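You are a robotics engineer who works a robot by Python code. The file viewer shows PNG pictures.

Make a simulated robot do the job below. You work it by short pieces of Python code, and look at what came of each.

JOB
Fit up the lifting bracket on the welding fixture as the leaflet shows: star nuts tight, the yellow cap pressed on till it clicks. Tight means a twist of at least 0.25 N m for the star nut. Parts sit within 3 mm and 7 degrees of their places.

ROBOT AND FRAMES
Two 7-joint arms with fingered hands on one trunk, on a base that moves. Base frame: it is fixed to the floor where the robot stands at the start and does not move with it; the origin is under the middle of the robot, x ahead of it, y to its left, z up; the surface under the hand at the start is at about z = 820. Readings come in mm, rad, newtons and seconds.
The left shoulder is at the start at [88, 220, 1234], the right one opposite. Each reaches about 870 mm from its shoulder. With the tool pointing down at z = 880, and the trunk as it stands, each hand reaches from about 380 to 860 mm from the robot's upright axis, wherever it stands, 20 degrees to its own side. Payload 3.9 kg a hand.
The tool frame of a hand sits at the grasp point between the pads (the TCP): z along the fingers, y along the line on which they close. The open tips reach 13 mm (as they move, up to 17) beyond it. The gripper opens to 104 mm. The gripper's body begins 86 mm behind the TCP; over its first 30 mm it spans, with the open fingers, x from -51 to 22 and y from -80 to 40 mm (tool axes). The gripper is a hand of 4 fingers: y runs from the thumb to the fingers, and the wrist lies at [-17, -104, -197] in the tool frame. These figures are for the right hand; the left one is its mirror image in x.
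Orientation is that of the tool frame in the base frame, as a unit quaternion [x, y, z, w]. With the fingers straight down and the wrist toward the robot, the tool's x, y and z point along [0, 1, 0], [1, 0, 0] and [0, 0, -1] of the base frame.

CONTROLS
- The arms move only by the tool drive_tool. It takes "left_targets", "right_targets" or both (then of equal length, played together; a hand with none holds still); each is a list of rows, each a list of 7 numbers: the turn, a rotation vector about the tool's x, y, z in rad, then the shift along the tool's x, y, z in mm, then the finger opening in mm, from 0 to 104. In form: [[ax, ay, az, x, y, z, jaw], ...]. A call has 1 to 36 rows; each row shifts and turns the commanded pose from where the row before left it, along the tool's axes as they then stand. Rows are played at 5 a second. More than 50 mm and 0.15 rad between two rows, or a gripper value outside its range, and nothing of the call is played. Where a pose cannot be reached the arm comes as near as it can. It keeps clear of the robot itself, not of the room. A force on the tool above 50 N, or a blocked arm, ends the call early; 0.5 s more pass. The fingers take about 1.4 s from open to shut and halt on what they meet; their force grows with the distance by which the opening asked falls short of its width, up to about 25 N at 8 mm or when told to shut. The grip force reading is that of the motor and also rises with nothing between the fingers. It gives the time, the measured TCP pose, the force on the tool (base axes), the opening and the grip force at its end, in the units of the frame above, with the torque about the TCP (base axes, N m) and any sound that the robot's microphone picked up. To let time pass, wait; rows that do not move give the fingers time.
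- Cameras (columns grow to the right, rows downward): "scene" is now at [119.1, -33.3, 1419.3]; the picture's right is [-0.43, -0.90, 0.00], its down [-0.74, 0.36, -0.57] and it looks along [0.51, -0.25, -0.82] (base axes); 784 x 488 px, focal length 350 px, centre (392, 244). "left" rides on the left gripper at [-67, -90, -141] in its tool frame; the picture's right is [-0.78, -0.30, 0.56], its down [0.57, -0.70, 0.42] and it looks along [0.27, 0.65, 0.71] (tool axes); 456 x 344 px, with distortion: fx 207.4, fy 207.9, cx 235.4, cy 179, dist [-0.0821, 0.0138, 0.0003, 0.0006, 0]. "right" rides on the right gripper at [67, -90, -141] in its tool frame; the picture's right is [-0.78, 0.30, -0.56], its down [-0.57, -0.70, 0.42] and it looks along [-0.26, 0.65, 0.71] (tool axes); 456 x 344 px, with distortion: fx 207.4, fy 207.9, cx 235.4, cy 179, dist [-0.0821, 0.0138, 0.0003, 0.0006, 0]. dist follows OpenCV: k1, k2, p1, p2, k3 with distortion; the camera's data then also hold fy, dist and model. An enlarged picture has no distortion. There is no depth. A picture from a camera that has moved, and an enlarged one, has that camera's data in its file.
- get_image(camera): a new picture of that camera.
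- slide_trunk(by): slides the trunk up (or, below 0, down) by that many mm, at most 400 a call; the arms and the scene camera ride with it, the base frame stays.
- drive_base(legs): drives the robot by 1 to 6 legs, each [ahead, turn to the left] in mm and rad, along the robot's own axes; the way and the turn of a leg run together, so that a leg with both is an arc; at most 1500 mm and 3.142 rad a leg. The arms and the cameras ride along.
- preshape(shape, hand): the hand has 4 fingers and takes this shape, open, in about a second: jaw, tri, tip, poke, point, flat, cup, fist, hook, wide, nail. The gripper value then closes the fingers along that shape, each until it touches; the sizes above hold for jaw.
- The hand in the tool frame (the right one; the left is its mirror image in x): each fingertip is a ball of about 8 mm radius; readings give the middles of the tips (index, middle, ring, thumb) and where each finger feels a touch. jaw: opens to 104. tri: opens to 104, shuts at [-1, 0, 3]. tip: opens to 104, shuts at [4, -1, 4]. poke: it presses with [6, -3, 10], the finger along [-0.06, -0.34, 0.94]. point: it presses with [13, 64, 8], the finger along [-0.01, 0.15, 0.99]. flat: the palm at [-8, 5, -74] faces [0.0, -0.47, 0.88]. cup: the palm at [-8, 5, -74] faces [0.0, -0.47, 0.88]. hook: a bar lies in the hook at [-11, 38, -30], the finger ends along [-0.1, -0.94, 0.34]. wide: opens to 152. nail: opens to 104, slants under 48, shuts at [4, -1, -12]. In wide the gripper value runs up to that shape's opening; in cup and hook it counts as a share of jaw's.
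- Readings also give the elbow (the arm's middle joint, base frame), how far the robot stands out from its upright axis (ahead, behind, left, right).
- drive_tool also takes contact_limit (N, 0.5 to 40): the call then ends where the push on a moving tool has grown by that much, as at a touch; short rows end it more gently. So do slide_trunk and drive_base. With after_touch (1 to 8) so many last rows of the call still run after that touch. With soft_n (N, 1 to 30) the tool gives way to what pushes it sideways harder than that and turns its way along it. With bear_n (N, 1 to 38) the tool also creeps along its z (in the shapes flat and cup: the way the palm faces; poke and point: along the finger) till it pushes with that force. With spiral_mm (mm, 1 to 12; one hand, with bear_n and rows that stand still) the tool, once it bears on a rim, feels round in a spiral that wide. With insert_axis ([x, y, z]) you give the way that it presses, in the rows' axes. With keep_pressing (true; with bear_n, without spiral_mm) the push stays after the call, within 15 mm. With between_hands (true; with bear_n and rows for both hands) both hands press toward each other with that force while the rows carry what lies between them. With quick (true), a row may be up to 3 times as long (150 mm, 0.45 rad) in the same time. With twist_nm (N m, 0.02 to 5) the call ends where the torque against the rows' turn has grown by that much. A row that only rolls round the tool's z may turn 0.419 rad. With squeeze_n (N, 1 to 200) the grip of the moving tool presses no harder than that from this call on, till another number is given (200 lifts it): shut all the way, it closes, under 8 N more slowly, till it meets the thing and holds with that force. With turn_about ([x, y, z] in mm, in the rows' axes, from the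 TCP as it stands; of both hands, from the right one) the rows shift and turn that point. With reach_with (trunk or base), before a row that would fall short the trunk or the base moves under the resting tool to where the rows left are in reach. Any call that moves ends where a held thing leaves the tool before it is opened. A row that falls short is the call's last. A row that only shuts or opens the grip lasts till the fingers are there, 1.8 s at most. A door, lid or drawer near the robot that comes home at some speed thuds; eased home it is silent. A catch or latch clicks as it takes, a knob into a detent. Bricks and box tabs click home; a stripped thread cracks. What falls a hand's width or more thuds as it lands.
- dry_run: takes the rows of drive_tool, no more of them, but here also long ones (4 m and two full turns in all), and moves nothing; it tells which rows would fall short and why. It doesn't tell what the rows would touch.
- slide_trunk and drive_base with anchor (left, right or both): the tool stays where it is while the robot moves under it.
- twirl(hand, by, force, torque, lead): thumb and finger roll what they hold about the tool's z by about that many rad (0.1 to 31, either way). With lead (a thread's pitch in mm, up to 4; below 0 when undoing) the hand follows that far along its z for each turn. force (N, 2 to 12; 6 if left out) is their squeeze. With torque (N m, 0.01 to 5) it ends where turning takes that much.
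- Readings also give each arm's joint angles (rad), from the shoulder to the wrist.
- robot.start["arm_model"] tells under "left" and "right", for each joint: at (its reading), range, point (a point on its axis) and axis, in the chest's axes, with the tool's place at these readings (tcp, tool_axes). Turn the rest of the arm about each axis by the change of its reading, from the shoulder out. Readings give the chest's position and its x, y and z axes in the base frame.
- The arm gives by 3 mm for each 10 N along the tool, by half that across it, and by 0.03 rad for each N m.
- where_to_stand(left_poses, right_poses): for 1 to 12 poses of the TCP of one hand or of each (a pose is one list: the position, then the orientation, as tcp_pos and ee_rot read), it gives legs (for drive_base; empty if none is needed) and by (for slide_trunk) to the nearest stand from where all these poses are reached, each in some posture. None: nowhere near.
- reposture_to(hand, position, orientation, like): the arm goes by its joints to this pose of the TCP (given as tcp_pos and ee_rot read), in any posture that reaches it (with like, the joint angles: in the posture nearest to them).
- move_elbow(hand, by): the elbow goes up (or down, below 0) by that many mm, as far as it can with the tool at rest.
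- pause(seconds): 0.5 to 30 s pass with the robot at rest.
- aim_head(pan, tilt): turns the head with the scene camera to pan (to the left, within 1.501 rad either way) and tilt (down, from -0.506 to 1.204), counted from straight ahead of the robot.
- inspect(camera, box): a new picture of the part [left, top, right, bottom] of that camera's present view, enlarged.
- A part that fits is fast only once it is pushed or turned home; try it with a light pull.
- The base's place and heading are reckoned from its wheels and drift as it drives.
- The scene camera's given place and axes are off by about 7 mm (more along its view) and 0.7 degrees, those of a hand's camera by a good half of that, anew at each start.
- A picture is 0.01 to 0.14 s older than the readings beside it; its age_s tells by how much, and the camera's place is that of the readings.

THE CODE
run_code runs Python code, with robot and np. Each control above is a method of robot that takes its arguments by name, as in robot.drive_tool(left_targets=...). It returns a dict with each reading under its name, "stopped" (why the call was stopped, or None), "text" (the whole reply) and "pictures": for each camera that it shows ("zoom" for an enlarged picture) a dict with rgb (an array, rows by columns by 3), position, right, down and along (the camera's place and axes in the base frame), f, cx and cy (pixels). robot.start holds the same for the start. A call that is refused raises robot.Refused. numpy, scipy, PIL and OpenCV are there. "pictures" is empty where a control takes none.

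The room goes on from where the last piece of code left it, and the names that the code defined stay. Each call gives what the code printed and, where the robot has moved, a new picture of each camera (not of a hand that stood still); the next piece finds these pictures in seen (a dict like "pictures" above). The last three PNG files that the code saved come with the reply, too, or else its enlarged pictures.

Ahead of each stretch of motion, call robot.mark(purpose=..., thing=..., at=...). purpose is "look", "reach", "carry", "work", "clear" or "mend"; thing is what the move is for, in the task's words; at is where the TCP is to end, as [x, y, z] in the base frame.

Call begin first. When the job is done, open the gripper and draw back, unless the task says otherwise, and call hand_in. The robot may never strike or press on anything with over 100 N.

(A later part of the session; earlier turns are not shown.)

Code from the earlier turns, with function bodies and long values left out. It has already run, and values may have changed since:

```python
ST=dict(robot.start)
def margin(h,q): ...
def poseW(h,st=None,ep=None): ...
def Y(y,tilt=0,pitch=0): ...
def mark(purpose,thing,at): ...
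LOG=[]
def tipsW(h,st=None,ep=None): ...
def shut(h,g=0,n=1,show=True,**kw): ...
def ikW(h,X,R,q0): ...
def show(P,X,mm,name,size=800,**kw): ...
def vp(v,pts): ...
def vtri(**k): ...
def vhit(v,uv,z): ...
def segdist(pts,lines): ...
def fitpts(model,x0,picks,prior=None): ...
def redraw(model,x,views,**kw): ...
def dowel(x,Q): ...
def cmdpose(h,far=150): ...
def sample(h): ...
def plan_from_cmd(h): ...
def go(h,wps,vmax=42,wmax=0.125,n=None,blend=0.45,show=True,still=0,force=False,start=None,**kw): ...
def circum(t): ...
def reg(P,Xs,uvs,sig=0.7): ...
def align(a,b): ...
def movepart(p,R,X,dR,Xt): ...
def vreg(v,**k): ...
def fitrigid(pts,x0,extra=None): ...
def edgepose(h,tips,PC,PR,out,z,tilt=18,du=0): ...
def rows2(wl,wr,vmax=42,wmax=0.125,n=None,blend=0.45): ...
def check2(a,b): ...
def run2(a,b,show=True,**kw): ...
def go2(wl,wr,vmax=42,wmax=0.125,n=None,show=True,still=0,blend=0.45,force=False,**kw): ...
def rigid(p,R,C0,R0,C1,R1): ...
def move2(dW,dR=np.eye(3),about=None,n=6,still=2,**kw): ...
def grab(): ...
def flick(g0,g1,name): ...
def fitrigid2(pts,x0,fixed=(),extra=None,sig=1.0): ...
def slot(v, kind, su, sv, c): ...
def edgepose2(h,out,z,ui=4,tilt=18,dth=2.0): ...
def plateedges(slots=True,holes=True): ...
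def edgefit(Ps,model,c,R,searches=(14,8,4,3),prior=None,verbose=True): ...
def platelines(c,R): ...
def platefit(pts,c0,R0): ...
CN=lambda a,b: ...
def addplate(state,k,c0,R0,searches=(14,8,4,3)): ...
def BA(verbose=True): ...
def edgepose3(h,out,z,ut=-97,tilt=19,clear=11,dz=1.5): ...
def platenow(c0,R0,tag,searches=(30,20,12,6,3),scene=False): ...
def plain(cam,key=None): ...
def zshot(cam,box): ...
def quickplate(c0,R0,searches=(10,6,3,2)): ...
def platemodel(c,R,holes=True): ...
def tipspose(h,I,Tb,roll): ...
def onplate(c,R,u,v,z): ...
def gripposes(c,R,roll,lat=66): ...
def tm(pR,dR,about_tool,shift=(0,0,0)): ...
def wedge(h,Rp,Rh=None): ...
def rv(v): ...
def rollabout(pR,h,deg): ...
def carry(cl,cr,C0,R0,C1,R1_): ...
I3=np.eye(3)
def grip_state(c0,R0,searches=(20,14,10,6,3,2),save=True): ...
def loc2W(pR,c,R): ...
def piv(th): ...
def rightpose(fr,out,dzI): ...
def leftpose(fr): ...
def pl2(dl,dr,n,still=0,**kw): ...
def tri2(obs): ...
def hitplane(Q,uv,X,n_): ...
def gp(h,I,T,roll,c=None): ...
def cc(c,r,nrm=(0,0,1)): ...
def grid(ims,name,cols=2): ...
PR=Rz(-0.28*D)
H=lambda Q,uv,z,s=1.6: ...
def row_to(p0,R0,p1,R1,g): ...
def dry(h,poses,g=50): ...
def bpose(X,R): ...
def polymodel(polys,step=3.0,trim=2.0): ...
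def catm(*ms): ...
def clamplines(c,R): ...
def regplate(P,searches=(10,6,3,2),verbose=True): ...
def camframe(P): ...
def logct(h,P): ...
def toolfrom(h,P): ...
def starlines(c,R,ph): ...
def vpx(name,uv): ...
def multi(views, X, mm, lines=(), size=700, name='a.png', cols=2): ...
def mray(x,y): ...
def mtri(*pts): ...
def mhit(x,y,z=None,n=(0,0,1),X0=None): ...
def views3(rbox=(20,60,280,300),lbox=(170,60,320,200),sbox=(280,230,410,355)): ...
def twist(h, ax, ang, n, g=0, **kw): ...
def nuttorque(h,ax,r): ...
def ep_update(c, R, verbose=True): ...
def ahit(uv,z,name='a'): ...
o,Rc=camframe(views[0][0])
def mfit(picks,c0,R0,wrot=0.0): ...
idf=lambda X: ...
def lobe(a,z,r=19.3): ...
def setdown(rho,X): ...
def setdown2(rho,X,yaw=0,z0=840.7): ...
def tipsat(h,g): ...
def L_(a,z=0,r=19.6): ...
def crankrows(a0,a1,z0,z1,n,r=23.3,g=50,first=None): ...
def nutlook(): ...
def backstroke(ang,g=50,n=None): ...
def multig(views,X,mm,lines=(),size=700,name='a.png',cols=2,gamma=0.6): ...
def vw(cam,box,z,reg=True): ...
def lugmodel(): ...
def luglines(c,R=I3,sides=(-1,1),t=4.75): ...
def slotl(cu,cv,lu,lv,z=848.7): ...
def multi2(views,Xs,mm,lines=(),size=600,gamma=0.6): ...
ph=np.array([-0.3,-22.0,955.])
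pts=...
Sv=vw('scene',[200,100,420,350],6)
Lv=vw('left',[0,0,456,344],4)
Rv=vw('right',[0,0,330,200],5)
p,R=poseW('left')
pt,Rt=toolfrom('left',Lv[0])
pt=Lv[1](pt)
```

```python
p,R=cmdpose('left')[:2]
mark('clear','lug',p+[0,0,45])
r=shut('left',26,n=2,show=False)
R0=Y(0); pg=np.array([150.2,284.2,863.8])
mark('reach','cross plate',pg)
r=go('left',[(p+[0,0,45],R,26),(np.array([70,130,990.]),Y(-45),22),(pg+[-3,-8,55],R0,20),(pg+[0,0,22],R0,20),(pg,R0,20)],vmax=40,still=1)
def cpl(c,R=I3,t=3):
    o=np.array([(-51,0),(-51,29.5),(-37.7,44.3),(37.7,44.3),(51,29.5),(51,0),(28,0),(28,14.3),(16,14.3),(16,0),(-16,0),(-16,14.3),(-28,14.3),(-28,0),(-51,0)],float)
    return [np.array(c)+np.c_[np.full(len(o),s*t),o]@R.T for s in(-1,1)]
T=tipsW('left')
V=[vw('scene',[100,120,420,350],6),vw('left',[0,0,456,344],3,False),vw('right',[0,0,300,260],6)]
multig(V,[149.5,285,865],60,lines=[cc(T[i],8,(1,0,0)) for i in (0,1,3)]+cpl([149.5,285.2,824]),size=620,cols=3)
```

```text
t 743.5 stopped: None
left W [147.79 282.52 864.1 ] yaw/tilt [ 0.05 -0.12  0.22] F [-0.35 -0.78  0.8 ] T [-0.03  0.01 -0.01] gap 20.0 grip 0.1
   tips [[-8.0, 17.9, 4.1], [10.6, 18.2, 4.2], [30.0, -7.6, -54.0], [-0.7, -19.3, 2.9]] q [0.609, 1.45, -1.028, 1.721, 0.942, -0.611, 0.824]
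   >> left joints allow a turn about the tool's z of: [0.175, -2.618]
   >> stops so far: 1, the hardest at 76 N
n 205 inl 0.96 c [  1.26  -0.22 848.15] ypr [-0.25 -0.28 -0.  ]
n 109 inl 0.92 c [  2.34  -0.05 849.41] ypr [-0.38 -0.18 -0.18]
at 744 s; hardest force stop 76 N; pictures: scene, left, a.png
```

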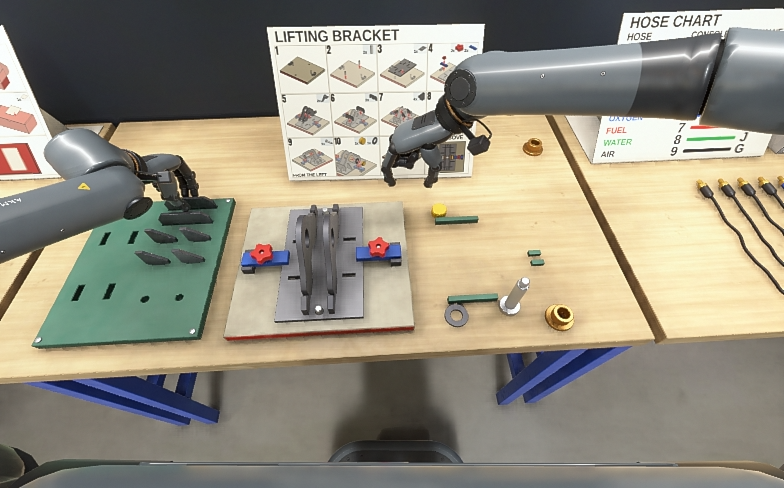

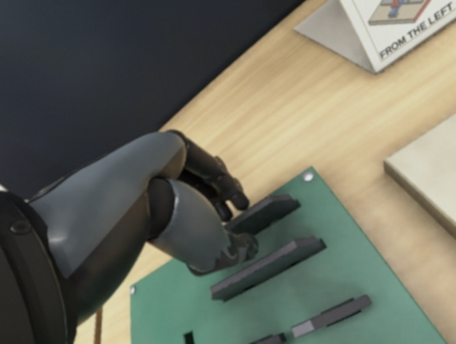

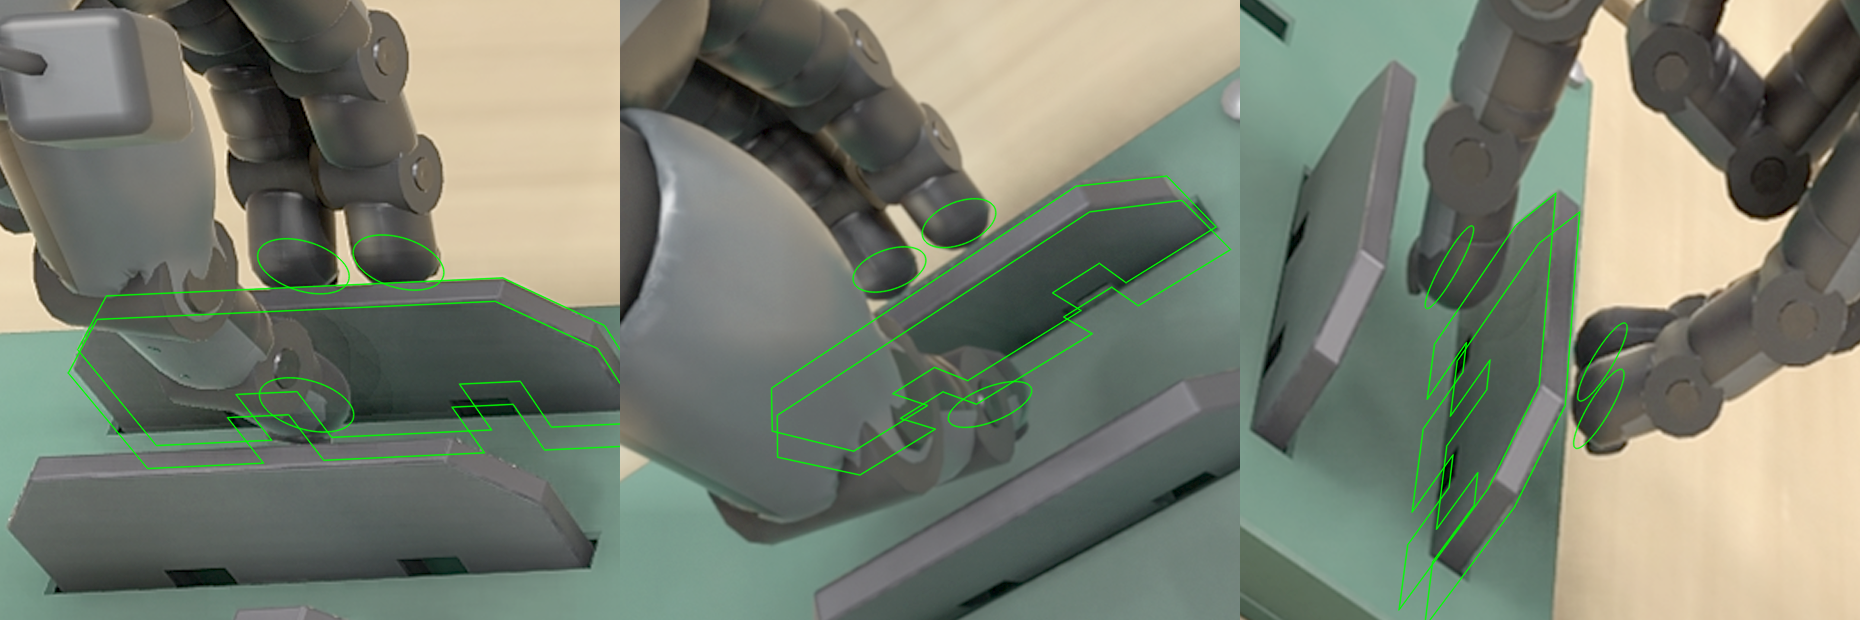

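```python
for l in LOG[-5:]: print(l)
Sv=vw('scene',[230,150,420,350],6); Rv=V[2]
multig([Sv,Rv],[0,0,885],130,lines=luglines([0.4,22.1,848.7],PR,t=5)+luglines([0.2,-21.9,848.7],PR,t=5),size=900,cols=2)
```

```text
('left', {}, 728.5, None)
('left', {}, 734.6, None)
('left', {'contact_limit': 11}, 737.6, "stopped in row 11 (left hand): the force on the tool changed by as much as was asked; the commanded pose now lies on the row's line, as far along as the tool got")
('left', {}, 739.7, 'stopped in row 1 (left hand): the force on the tool passed its limit at 76 N (the readings are from after the stop); the commanded pose is now the measured one')
('left', {}, 743.5, None)
n 204 inl 0.97 c [  1.2   -0.22 848.24] ypr [-0.25 -0.26 -0.  ]
at 744 s; pictures: a.png
```

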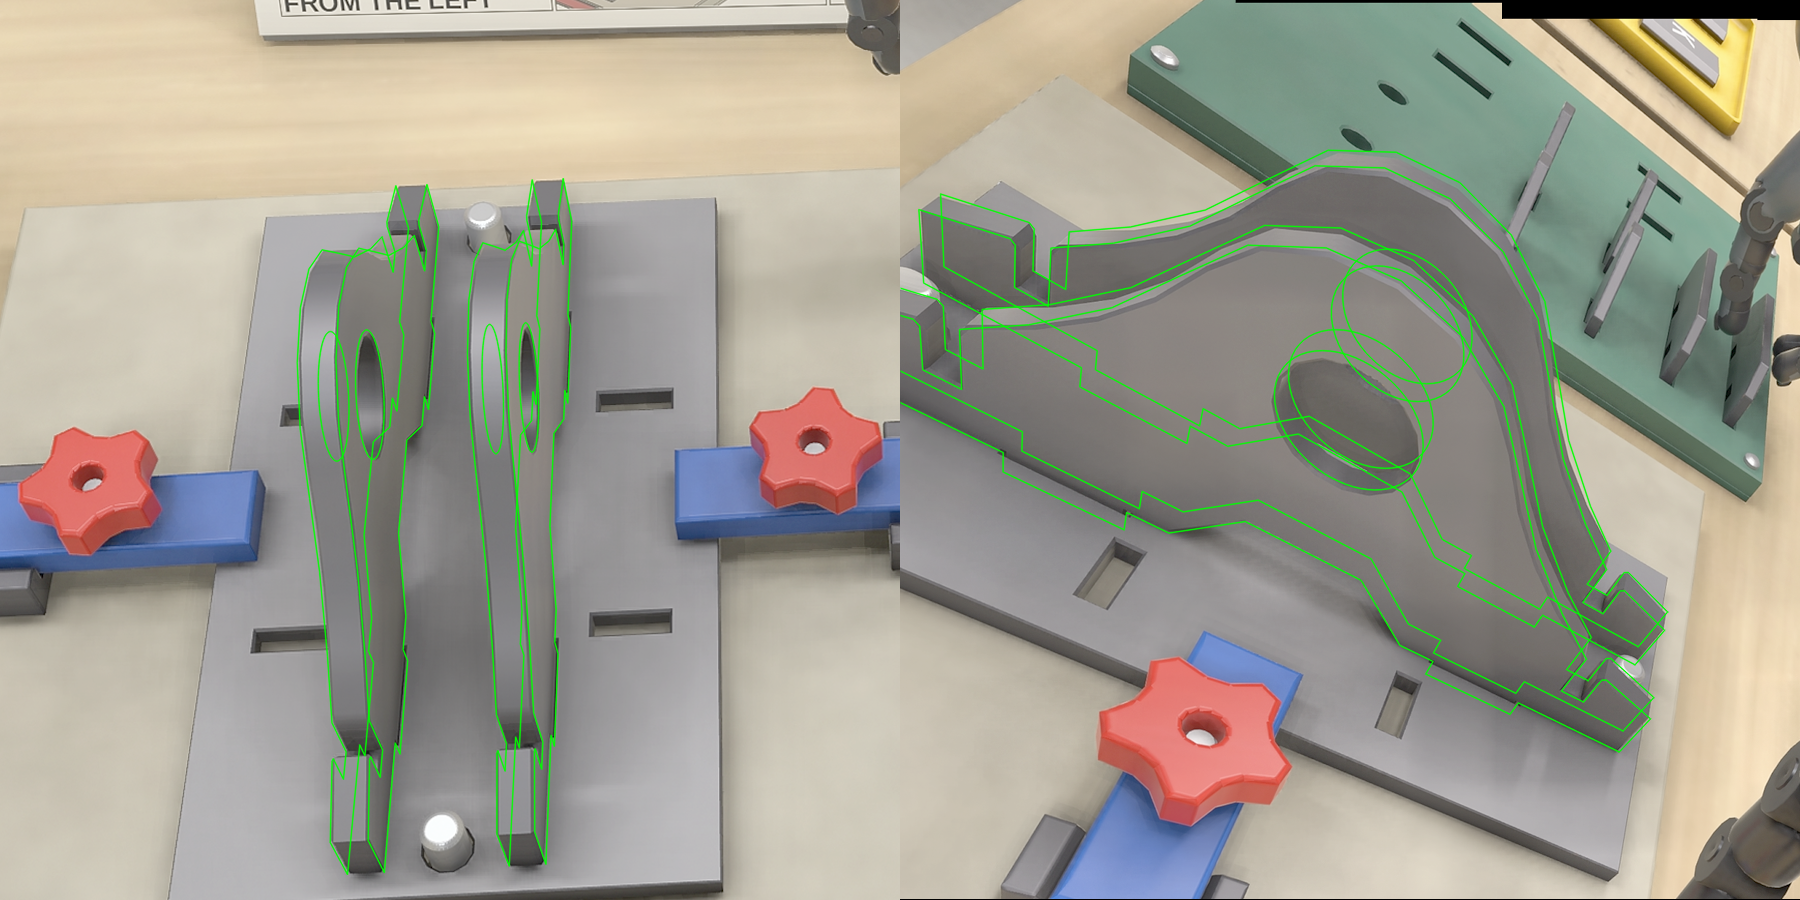

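```python
r=shut('left',0,n=5,squeeze_n=12)
assert 0.5<r['left_finger_gap']<9 and r['left_grip_force']>5
p,R=cmdpose('left')[:2]
Rc=Y(-0.28); ph=np.array([88.6+0.7,-0.3-1.0,863.8+(848.7-824)+19])
mark('carry','cross plate',ph-[0,0,19])
r=go('left',[(p+[0,0,20],R,0)],vmax=9,show=True)
assert r['left_finger_gap']>0.5
r=go('left',[(p+[-5,-25,85],R,0),(ph+[10,40,42],Rc,0),(ph+[3,0,25],Rc,0),(ph,Rc,0)],vmax=32,still=1)
V=[vw('scene',[230,130,420,350],6),vw('left',[0,0,456,344],4),vw('right',[0,0,300,260],6)]
multig(V,[88,0,885],65,lines=cpl([88.6,-0.3,867.7],PR),size=620,cols=3)
```

```text
t 745.7 stopped: None
left W [147.66 282.57 864.2 ] yaw/tilt [-0.04 -0.12  0.22] F [ 1.06 -1.09 -0.8 ] T [-0.01 -0.04  0.01] gap 0.3 grip 12.1
   tips [[-7.3, 7.6, 3.2], [10.7, 7.6, 4.5], [29.1, -7.2, -63.4], [0.2, -9.1, 3.0]] q [0.607, 1.452, -1.028, 1.721, 0.939, -0.611, 0.826]
   >> left_mean force: [0.1, -0.27, -0.02]
   >> left_touch: [[-7.1, 2.9, 4.4], [11.1, 3.4, 3.9], -, [0.1, -3.1, 2.5]]
   >> right_mean force: [-0.06, 0.06, -0.2]
   >> left joints allow a turn about the tool's z of: [0.175, -2.618]
   >> stops so far: 1, the hardest at 76 N
Traceback (most recent call last):
  File "code217", line 2, in <module>
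    assert 0.5<r['left_finger_gap']<9 and r['left_grip_force']>5
           ^^^^^^^^^^^^^^^^^^^^^^^^^^^^^^^^^^^^^^^^^^^^^^^^^^^^^
AssertionError
at 746 s; pictures: scene, left
```

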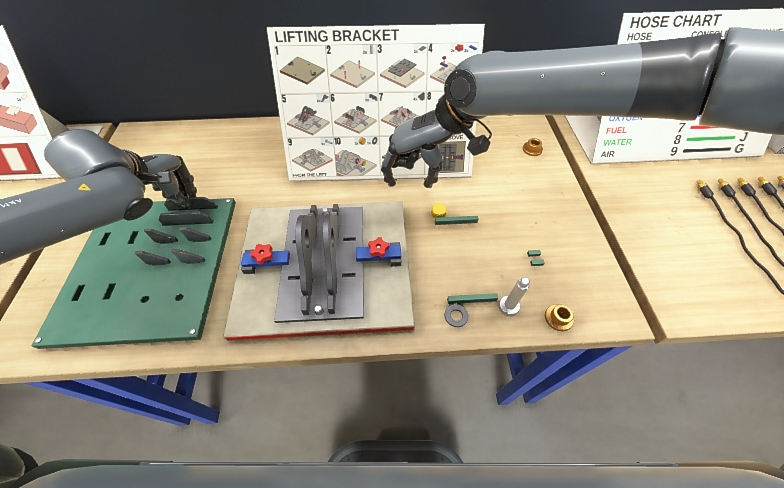

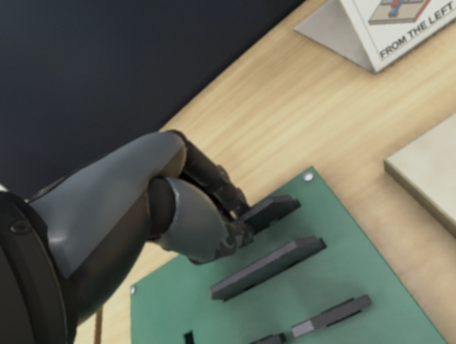

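```python
p,R=cmdpose('left')[:2]
Rc=Y(-0.28); ph=np.array([88.6+0.7,-0.3-1.0,863.8+(848.7-824)+19])
mark('carry','cross plate',ph-[0,0,19])
r=go('left',[(p+[0,0,22],R,0)],vmax=10,show=True)
assert r['left_force'][2]<-0.6 or '-, -, -, -' not in r['text']
r=go('left',[(p+[-5,-25,85],R,0),(ph+[10,40,42],Rc,0),(ph+[3,0,25],Rc,0),(ph,Rc,0)],vmax=32,still=1)
V=[vw('scene',[230,130,420,350],6),vw('left',[0,0,456,344],4),vw('right',[0,0,300,260],6)]
multig(V,[88,0,885],65,lines=cpl([88.6,-0.3,867.7],PR),size=620,cols=3)
```

```text
t 747.6 stopped: None
left W [148.71 285.12 885.5 ] yaw/tilt [ 0.12 -0.19  0.13] F [ 0.19  0.61 -2.1 ] T [-0.05 -0.04  0.01] gap 0.3 grip 12.2
   tips [[-7.3, 7.6, 3.2], [10.7, 7.6, 4.5], [30.0, -5.4, -64.3], [0.2, -9.1, 3.0]] q [0.628, 1.491, -1.011, 1.752, 0.993, -0.637, 0.799]
   >> left_touch: [[-7.0, 3.3, 3.8], [10.4, 2.8, 4.0], -, [-0.1, -3.4, 3.0]]
   >> left joints allow a turn about the tool's z of: [1.745, -2.618]
   >> stops so far: 1, the hardest at 76 N
t 750.8 stopped: None
left W [ 89.27  -1.6  905.9 ] yaw/tilt [-0.36 -0.03  0.16] F [-0.24  0.34 -1.7 ] T [-0.01  0.02 -0.03] gap 0.3 grip 11.6
   tips [[-7.3, 7.6, 3.2], [10.7, 7.6, 4.5], [30.0, -5.4, -64.3], [0.2, -9.1, 3.0]] q [0.81, 1.07, -1.14, 2.105, 0.525, -1.257, 1.381]
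   >> left_touch: [[-6.6, 2.6, 3.7], [11.2, 2.7, 4.2], -, [-0.7, -3.5, 3.5]]
   >> left joints allow a turn about the tool's z of: [4.014, -1.745]
   >> stops so far: 1, the hardest at 76 N
n 176 inl 0.94 c [  1.13  -0.19 848.18] ypr [-0.25 -0.32  0.04]
n 55 inl 0.96 c [  0.88  -0.1  847.03] ypr [-0.16 -0.99  0.02]
n 107 inl 0.93 c [  2.25  -0.   849.55] ypr [-0.34 -0.16 -0.12]
at 751 s; pictures: scene, left, a.png
```

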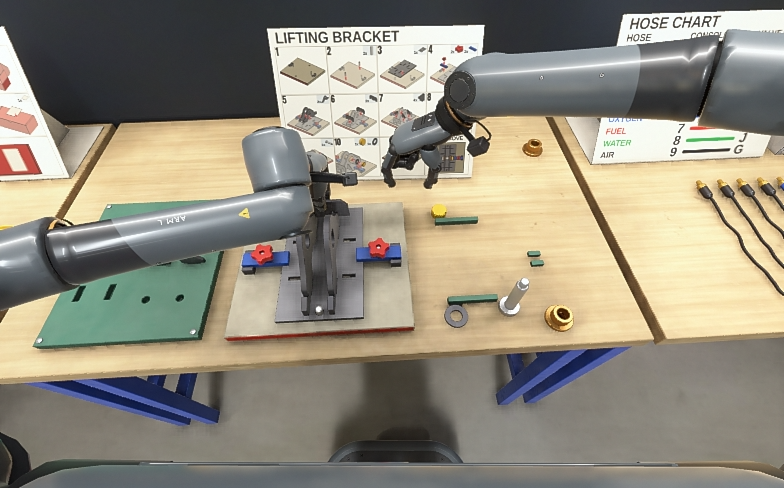

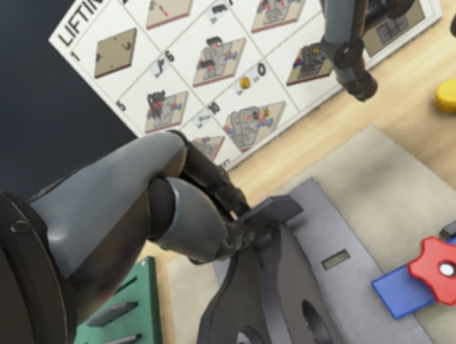

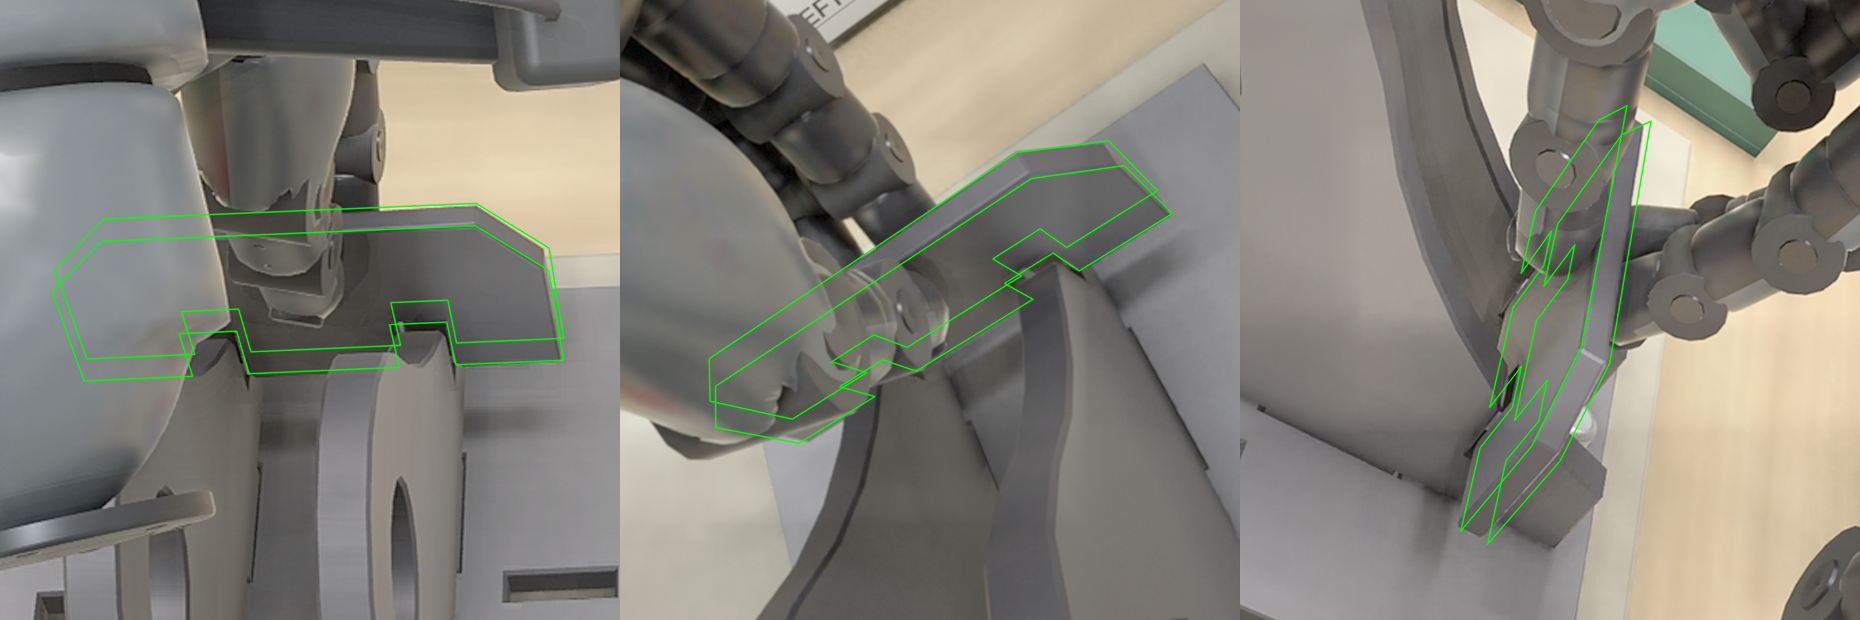

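```python
multig([V[0],V[2]],[88,-20,880],42,lines=[],size=900,cols=2)
```

```text
at 751 s; pictures: a.png
```

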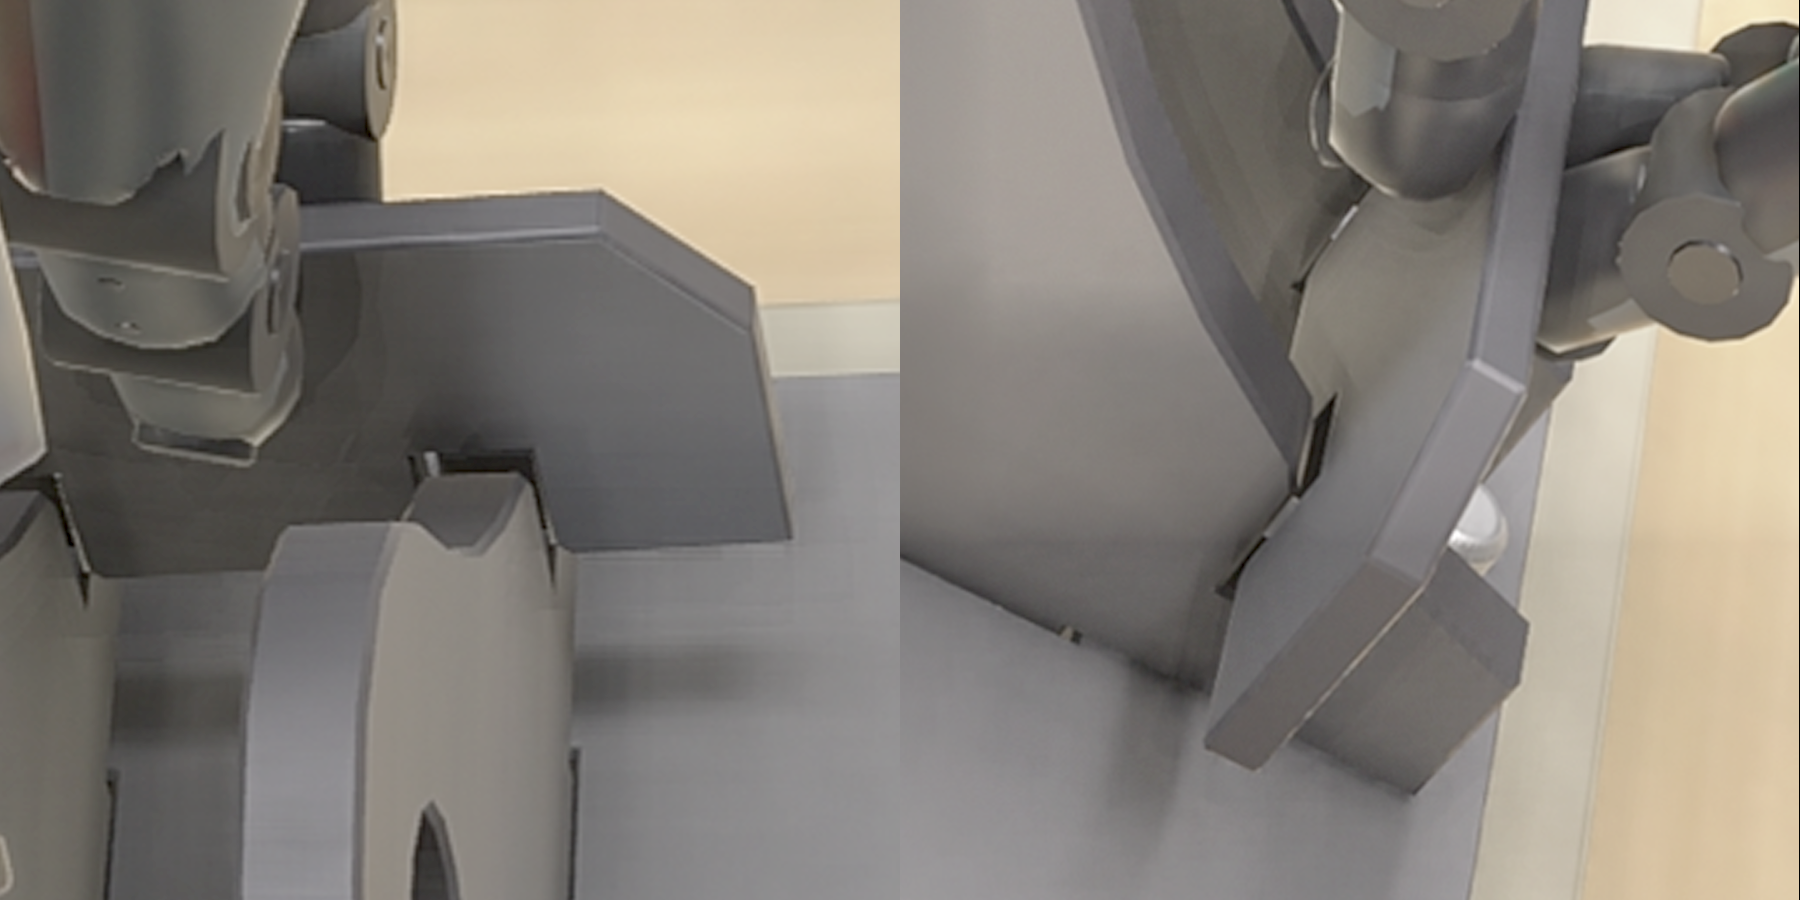

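```python
for k,v in {'botR near':[(790,541),(1204,748)],'shR near':[(750,332),(1367,559)],'topR near':[(603,236),(1472,362)],'topR far':[(604,191),(1526,388)],'notch top inner':[(408,454),(1337,391)],'lug notch bot near':[(554,592),(1215,591)],'lug L notch bot':[(88,604),(1291,290)]}.items(): print(k,*mtri(*v))
print(mhit(534,451,n=(1,0,0),X0=(85.3,0,0)),mhit(572,553,n=(1,0,0),X0=(85.3,0,0)),mhit(57,474,n=(1,0,0),X0=(85.3,0,0)),mhit(96,576,n=(1,0,0),X0=(85.3,0,0)))
print(mhit(1258,770,n=(0,1,0),X0=(0,-51,0)),mhit(1204,748,n=(0,1,0),X0=(0,-51,0)),mhit(1415,795,848.7))
```

```text
botR near [ 84.7  -50.56 868.02] [0.18 0.18]
shR near [ 85.36 -49.95 897.57] [0.21 0.21]
topR near [ 85.62 -38.23 911.52] [0.06 0.06]
topR far [ 90.61 -38.25 911.91] [0.07 0.07]
notch top inner [ 84.77 -16.81 883.11] [0.32 0.32]
lug notch bot near [ 83.79 -27.69 863.22] [0.14 0.14]
lug L notch bot [ 84.61  16.25 863.2 ] [0.48 0.48]
[ 85.3  -28.23 882.52] [ 85.3  -29.8  867.28] [ 85.3   15.87 882.43] [ 85.3   15.02 867.21]
[ 89.68 -51.   868.76] [ 84.45 -51.   868.32] [113.59 -27.   848.7 ]
at 751 s; pictures: none, as the robot has not moved
```

```python
p,R=cmdpose('left')[:2]
mark('carry','cross plate',p+[0.6,0,-19.5])
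r=go('left',[(p+[0.6,0,-2],R,0),(p+[0.6,0,-19.8],R,0)],vmax=4,n=8,contact_limit=6)
print(cmdpose('left')[0]-p)
V=[vw('scene',[230,130,420,350],6),vw('right',[0,0,300,260],6)]
multig(V,[88,-10,868],50,lines=cpl([88.5,-0.3,848.7],PR)[:1],size=800,cols=2)
```

```text
t 752.6 stopped: None
left W [ 89.32  -0.61 889.4 ] yaw/tilt [-0.45 -0.16 -0.03] F [-0.34 -0.24  3.  ] T [ 0.01 -0.01  0.02] gap 0.3 grip 12.2
   tips [[-7.5, 5.1, 4.3], [11.6, 4.7, 3.5], [30.1, -4.5, -65.1], [-0.6, -6.1, 1.7]] q [0.784, 1.051, -1.157, 2.073, 0.48, -1.227, 1.388]
   >> left_touch: [[-6.7, 2.6, 4.2], [10.3, 3.1, 3.4], -, [-0.7, -3.7, 2.0]]
   >> left joints allow a turn about the tool's z of: [4.014, -1.745]
   >> stops so far: 1, the hardest at 76 N
[  0.39  -0.03 -19.58]
n 182 inl 0.93 c [  1.18  -0.04 848.06] ypr [-0.26 -0.38  0.06]
n 109 inl 0.94 c [  2.11   0.14 849.48] ypr [-0.29 -0.09 -0.1 ]
at 753 s; pictures: scene, left, a.png
```

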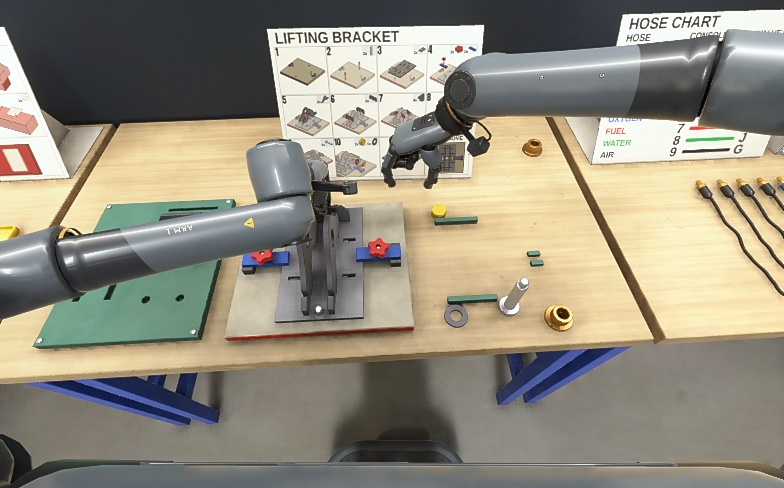

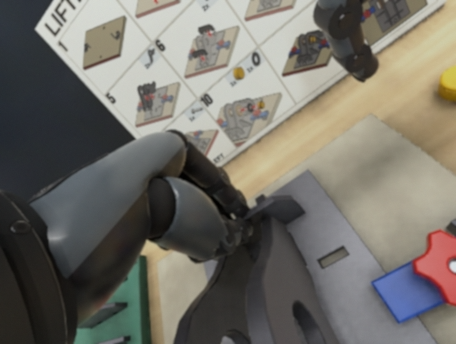

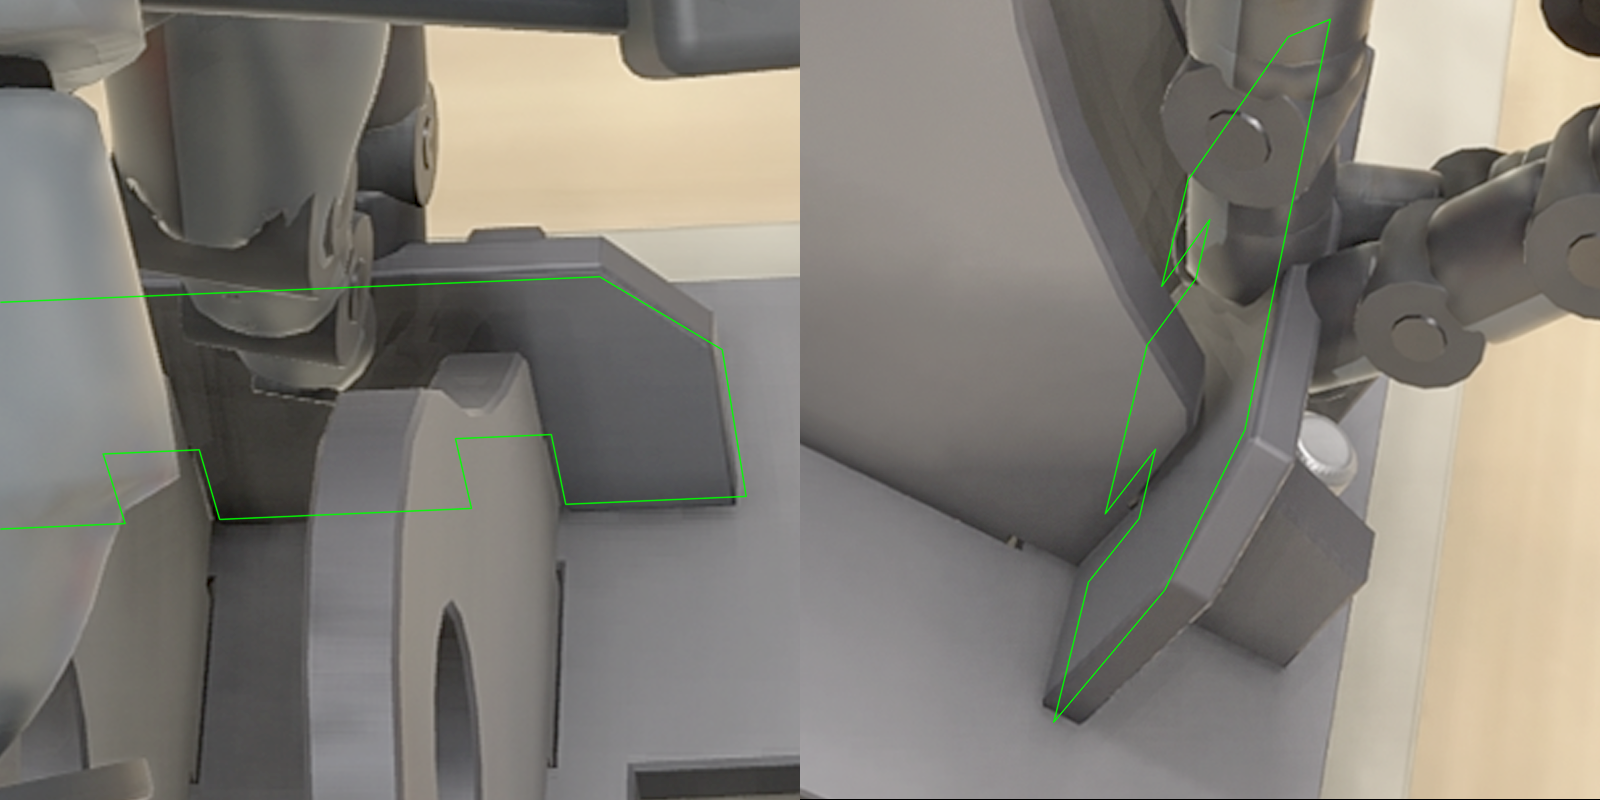

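```python
p,R=cmdpose('left')[:2]
mark('clear','cross plate',p+[0,0,40])
r=shut('left',0,n=2,squeeze_n=2)
r=shut('left',20,n=2)
V=[vw('scene',[230,130,420,350],6),vw('right',[0,0,300,260],6)]
multig(V,[88,-10,868],50,lines=cpl([88.5,-0.3,848.7],PR)[:1],size=800,cols=2)
```

```text
t 753.5 stopped: None
left W [ 89.25  -0.43 889.  ] yaw/tilt [-0.45 -0.09  0.06] F [-0.09 -0.04  2.3 ] T [0.01 0.01 0.01] gap 0.3 grip 3.0
   tips [[-6.3, 5.8, 3.9], [10.8, 6.5, 3.4], [29.6, -5.2, -62.1], [0.0, -7.2, 2.7]] q [0.784, 1.051, -1.157, 2.073, 0.48, -1.227, 1.388]
   >> left_mean force: [-0.09, 0.04, 3.05]
   >> left_touch: [[-6.7, 3.5, 2.9], [10.8, 2.8, 2.0], -, [0.5, -3.0, 3.6]]
   >> right_mean force: [-0.06, -0.02, -0.01]
   >> left joints allow a turn about the tool's z of: [4.014, -1.745]
   >> stops so far: 1, the hardest at 76 N
t 755.0 stopped: None
left W [ 90.56  -1.32 887.6 ] yaw/tilt [-0.36  0.06  0.09] F [ 0.45 -0.04  0.2 ] T [-0.05 -0.03  0.  ] gap 18.9 grip 0.1
   tips [[-8.4, 18.3, 3.8], [11.0, 18.9, 3.8], [29.5, -6.7, -55.0], [-0.2, -18.5, 3.8]] q [0.782, 1.049, -1.159, 2.072, 0.48, -1.225, 1.388]
   >> left_mean force: [0.27, 0.04, 0.57]
   >> right_mean force: [0.0, 0.13, 0.08]
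   >> left joints allow a turn about the tool's z of: [4.014, -1.745]
   >> stops so far: 1, the hardest at 76 N
n 178 inl 0.92 c [  1.1   -0.04 848.17] ypr [-0.25 -0.32  0.01]
n 105 inl 0.93 c [  2.13   0.12 849.3 ] ypr [-0.22 -0.03 -0.22]
at 755 s; pictures: scene, left, a.png
```

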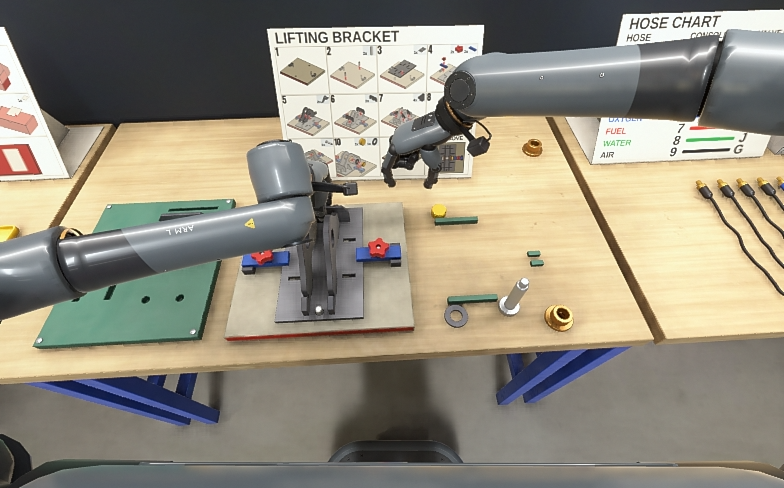

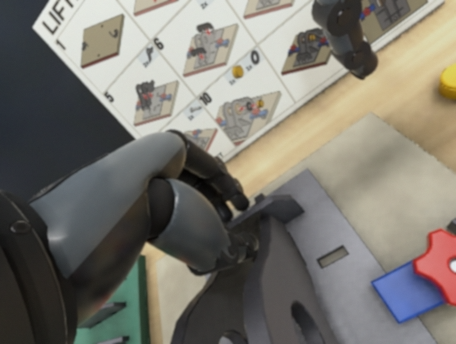

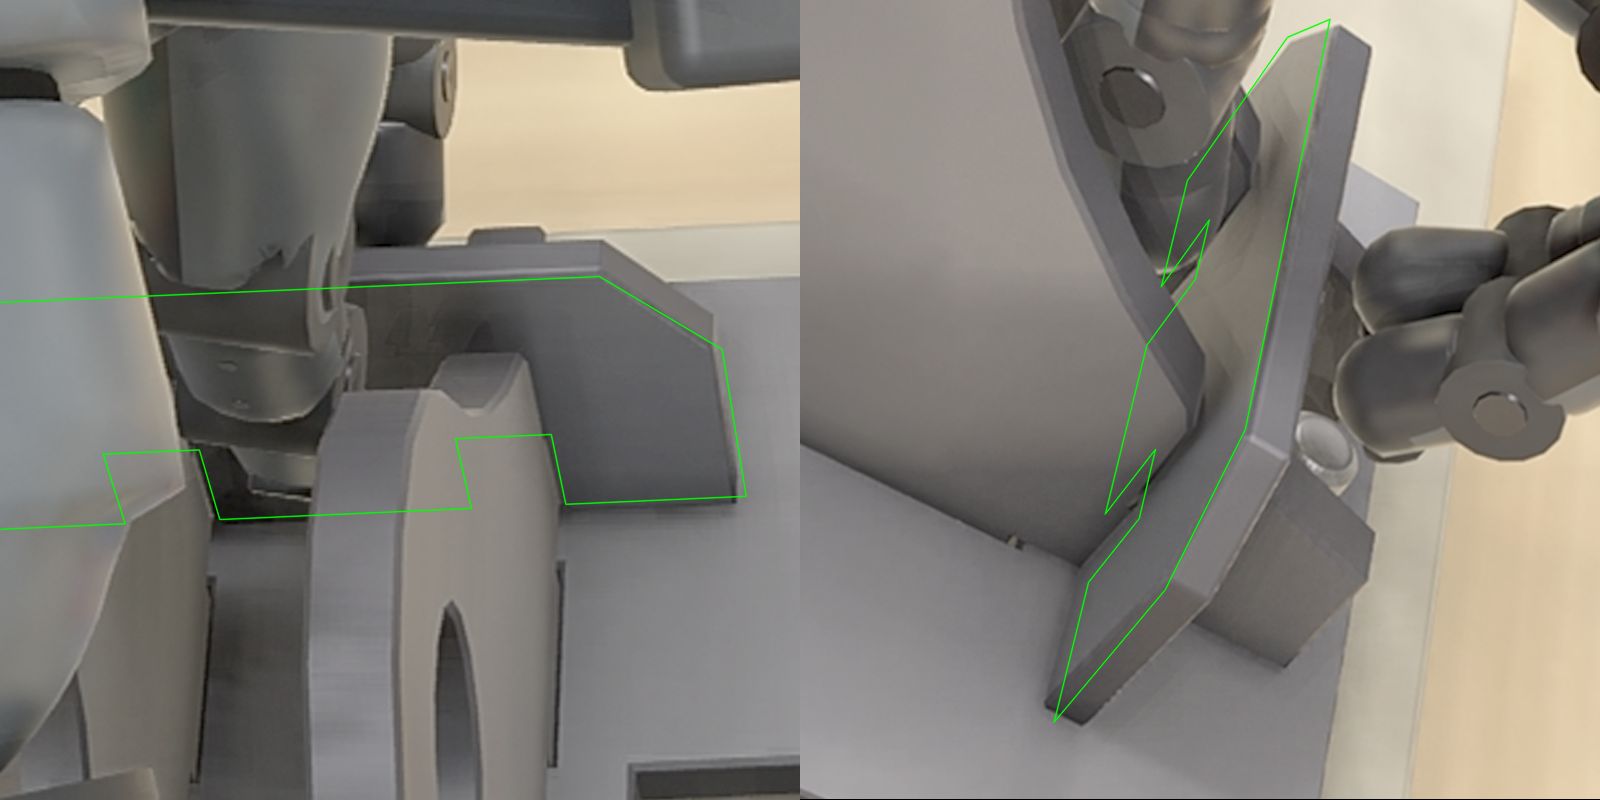

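```python
q=np.array(ST['left_joint angles'])
seq=[([110,284,864],0,0),([60,230,960],-45,0),([0,150,980],-90,0),([-70,70,980],-135,0),([-88,0,960],-180,0),([-88,0,888],-180,0),([0,250,960],-180,0),([5,262,868],-180,0),([64,327,868],-180,0),([64,327,868],-180,12),([64,327,868],-180,-12),([40,-45,880],-180,12),([40,-45,880],-180,-12),([-40,-45,880],-180,-12)]
for X,y,tl in seq:
    q,ok=ikW('left',X,Y(y,tl),q); print(X,y,tl,ok,np.round(q,2),'m %.2f'%margin('left',q).min(),'z axis',np.round(Y(y,tl)[:,2],2))
p,R=cmdpose('left')[:2]
pg=np.array([110.9,285.0,863.8])
mark('reach','cross plate',pg)
r=go('left',[(p+[6,0,48],R,20),(np.array([105,130,945.]),R0,20),(pg+[0,-10,58],R0,20),(pg+[0,0,25],R0,20),(pg,R0,20)],vmax=40,still=1)
T=tipsW('left')
V=[vw('scene',[100,120,420,350],6),vw('left',[0,0,456,344],3,False),vw('right',[0,0,300,260],6)]
multig(V,[109.7,285,865],60,lines=[cc(T[i],8,(1,0,0)) for i in (0,1,3)]+cpl([109.7,285.2,824]),size=620,cols=3)
```

```text
[110, 284, 864] 0 0 True [ 0.56  1.58 -1.08  1.86  0.82 -0.54  0.99] m 0.66 z axis [ 0.  0. -1.]
[60, 230, 960] -45 0 True [ 0.84  1.81 -1.08  2.    2.02 -0.64 -0.5 ] m 0.52 z axis [ 0.  0. -1.]
[0, 150, 980] -90 0 True [ 0.91  1.7  -0.98  2.02  2.3  -1.06 -1.16] m 0.50 z axis [ 0.  0. -1.]
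[-70, 70, 980] -135 0 True [ 0.99  1.47 -0.97  2.14  2.25 -1.42 -1.48] m 0.38 z axis [ 0.  0. -1.]
[-88, 0, 960] -180 0 True [ 1.1   1.05 -1.05  2.07  2.08 -1.77 -1.78] m 0.23 z axis [ 0.  0. -1.]
[-88, 0, 888] -180 0 True [ 1.01  0.98 -1.15  2.02  1.92 -1.7  -1.85] m 0.31 z axis [ 0.  0. -1.]
[0, 250, 960] -180 0 True [ 1.03  1.38 -1.08  1.69  1.96 -1.98 -2.49] m 0.03 z axis [ 0.  0. -1.]
[5, 262, 868] -180 0 True [ 0.93  1.26 -1.16  1.56  1.82 -1.84 -2.59] m 0.16 z axis [ 0.  0. -1.]
[64, 327, 868] -180 0 True [ 1.02  1.07 -1.19  1.05  1.69 -1.93 -2.9 ] m 0.08 z axis [ 0.  0. -1.]
[64, 327, 868] -180 12 False [ 0.9   1.09 -0.96  1.06  1.71 -1.98 -2.97] m 0.03 z axis [ 0.   -0.21 -0.98]
[64, 327, 868] -180 -12 True [ 0.97  1.03 -1.14  1.14  1.52 -1.98 -2.72] m 0.03 z axis [-0.    0.21 -0.98]
[40, -45, 880] -180 12 True [ 1.09  0.69 -1.08  1.4   1.91 -1.77 -2.23] m 0.24 z axis [ 0.   -0.21 -0.98]
[40, -45, 880] -180 -12 True [ 1.24  0.49 -1.25  1.24  1.82 -1.93 -1.99] m 0.08 z axis [-0.    0.21 -0.98]
[-40, -45, 880] -180 -12 True [ 1.15  0.66 -1.24  1.66  1.87 -1.85 -1.75] m 0.16 z axis [-0.    0.21 -0.98]
t 757.7 stopped: None
left W [111.44 284.   865.4 ] yaw/tilt [-0.04 -0.03  0.16] F [-0.44  0.58  0.5 ] T [-0.05  0.    0.01] gap 19.0 grip 0.1
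   tips [[-8.4, 18.3, 3.8], [11.0, 18.9, 3.8], [29.7, -7.0, -54.1], [-0.2, -18.5, 3.8]] q [0.525, 1.573, -1.03, 1.861, 0.85, -0.555, 0.953]
   >> left joints allow a turn about the tool's z of: [0.175, -2.618]
   >> stops so far: 1, the hardest at 76 N
n 184 inl 0.97 c [  0.99  -0.11 848.29] ypr [-0.24 -0.3   0.05]
n 107 inl 0.93 c [  2.18   0.09 849.53] ypr [-0.33 -0.14 -0.14]
at 758 s; pictures: scene, left, a.png
```

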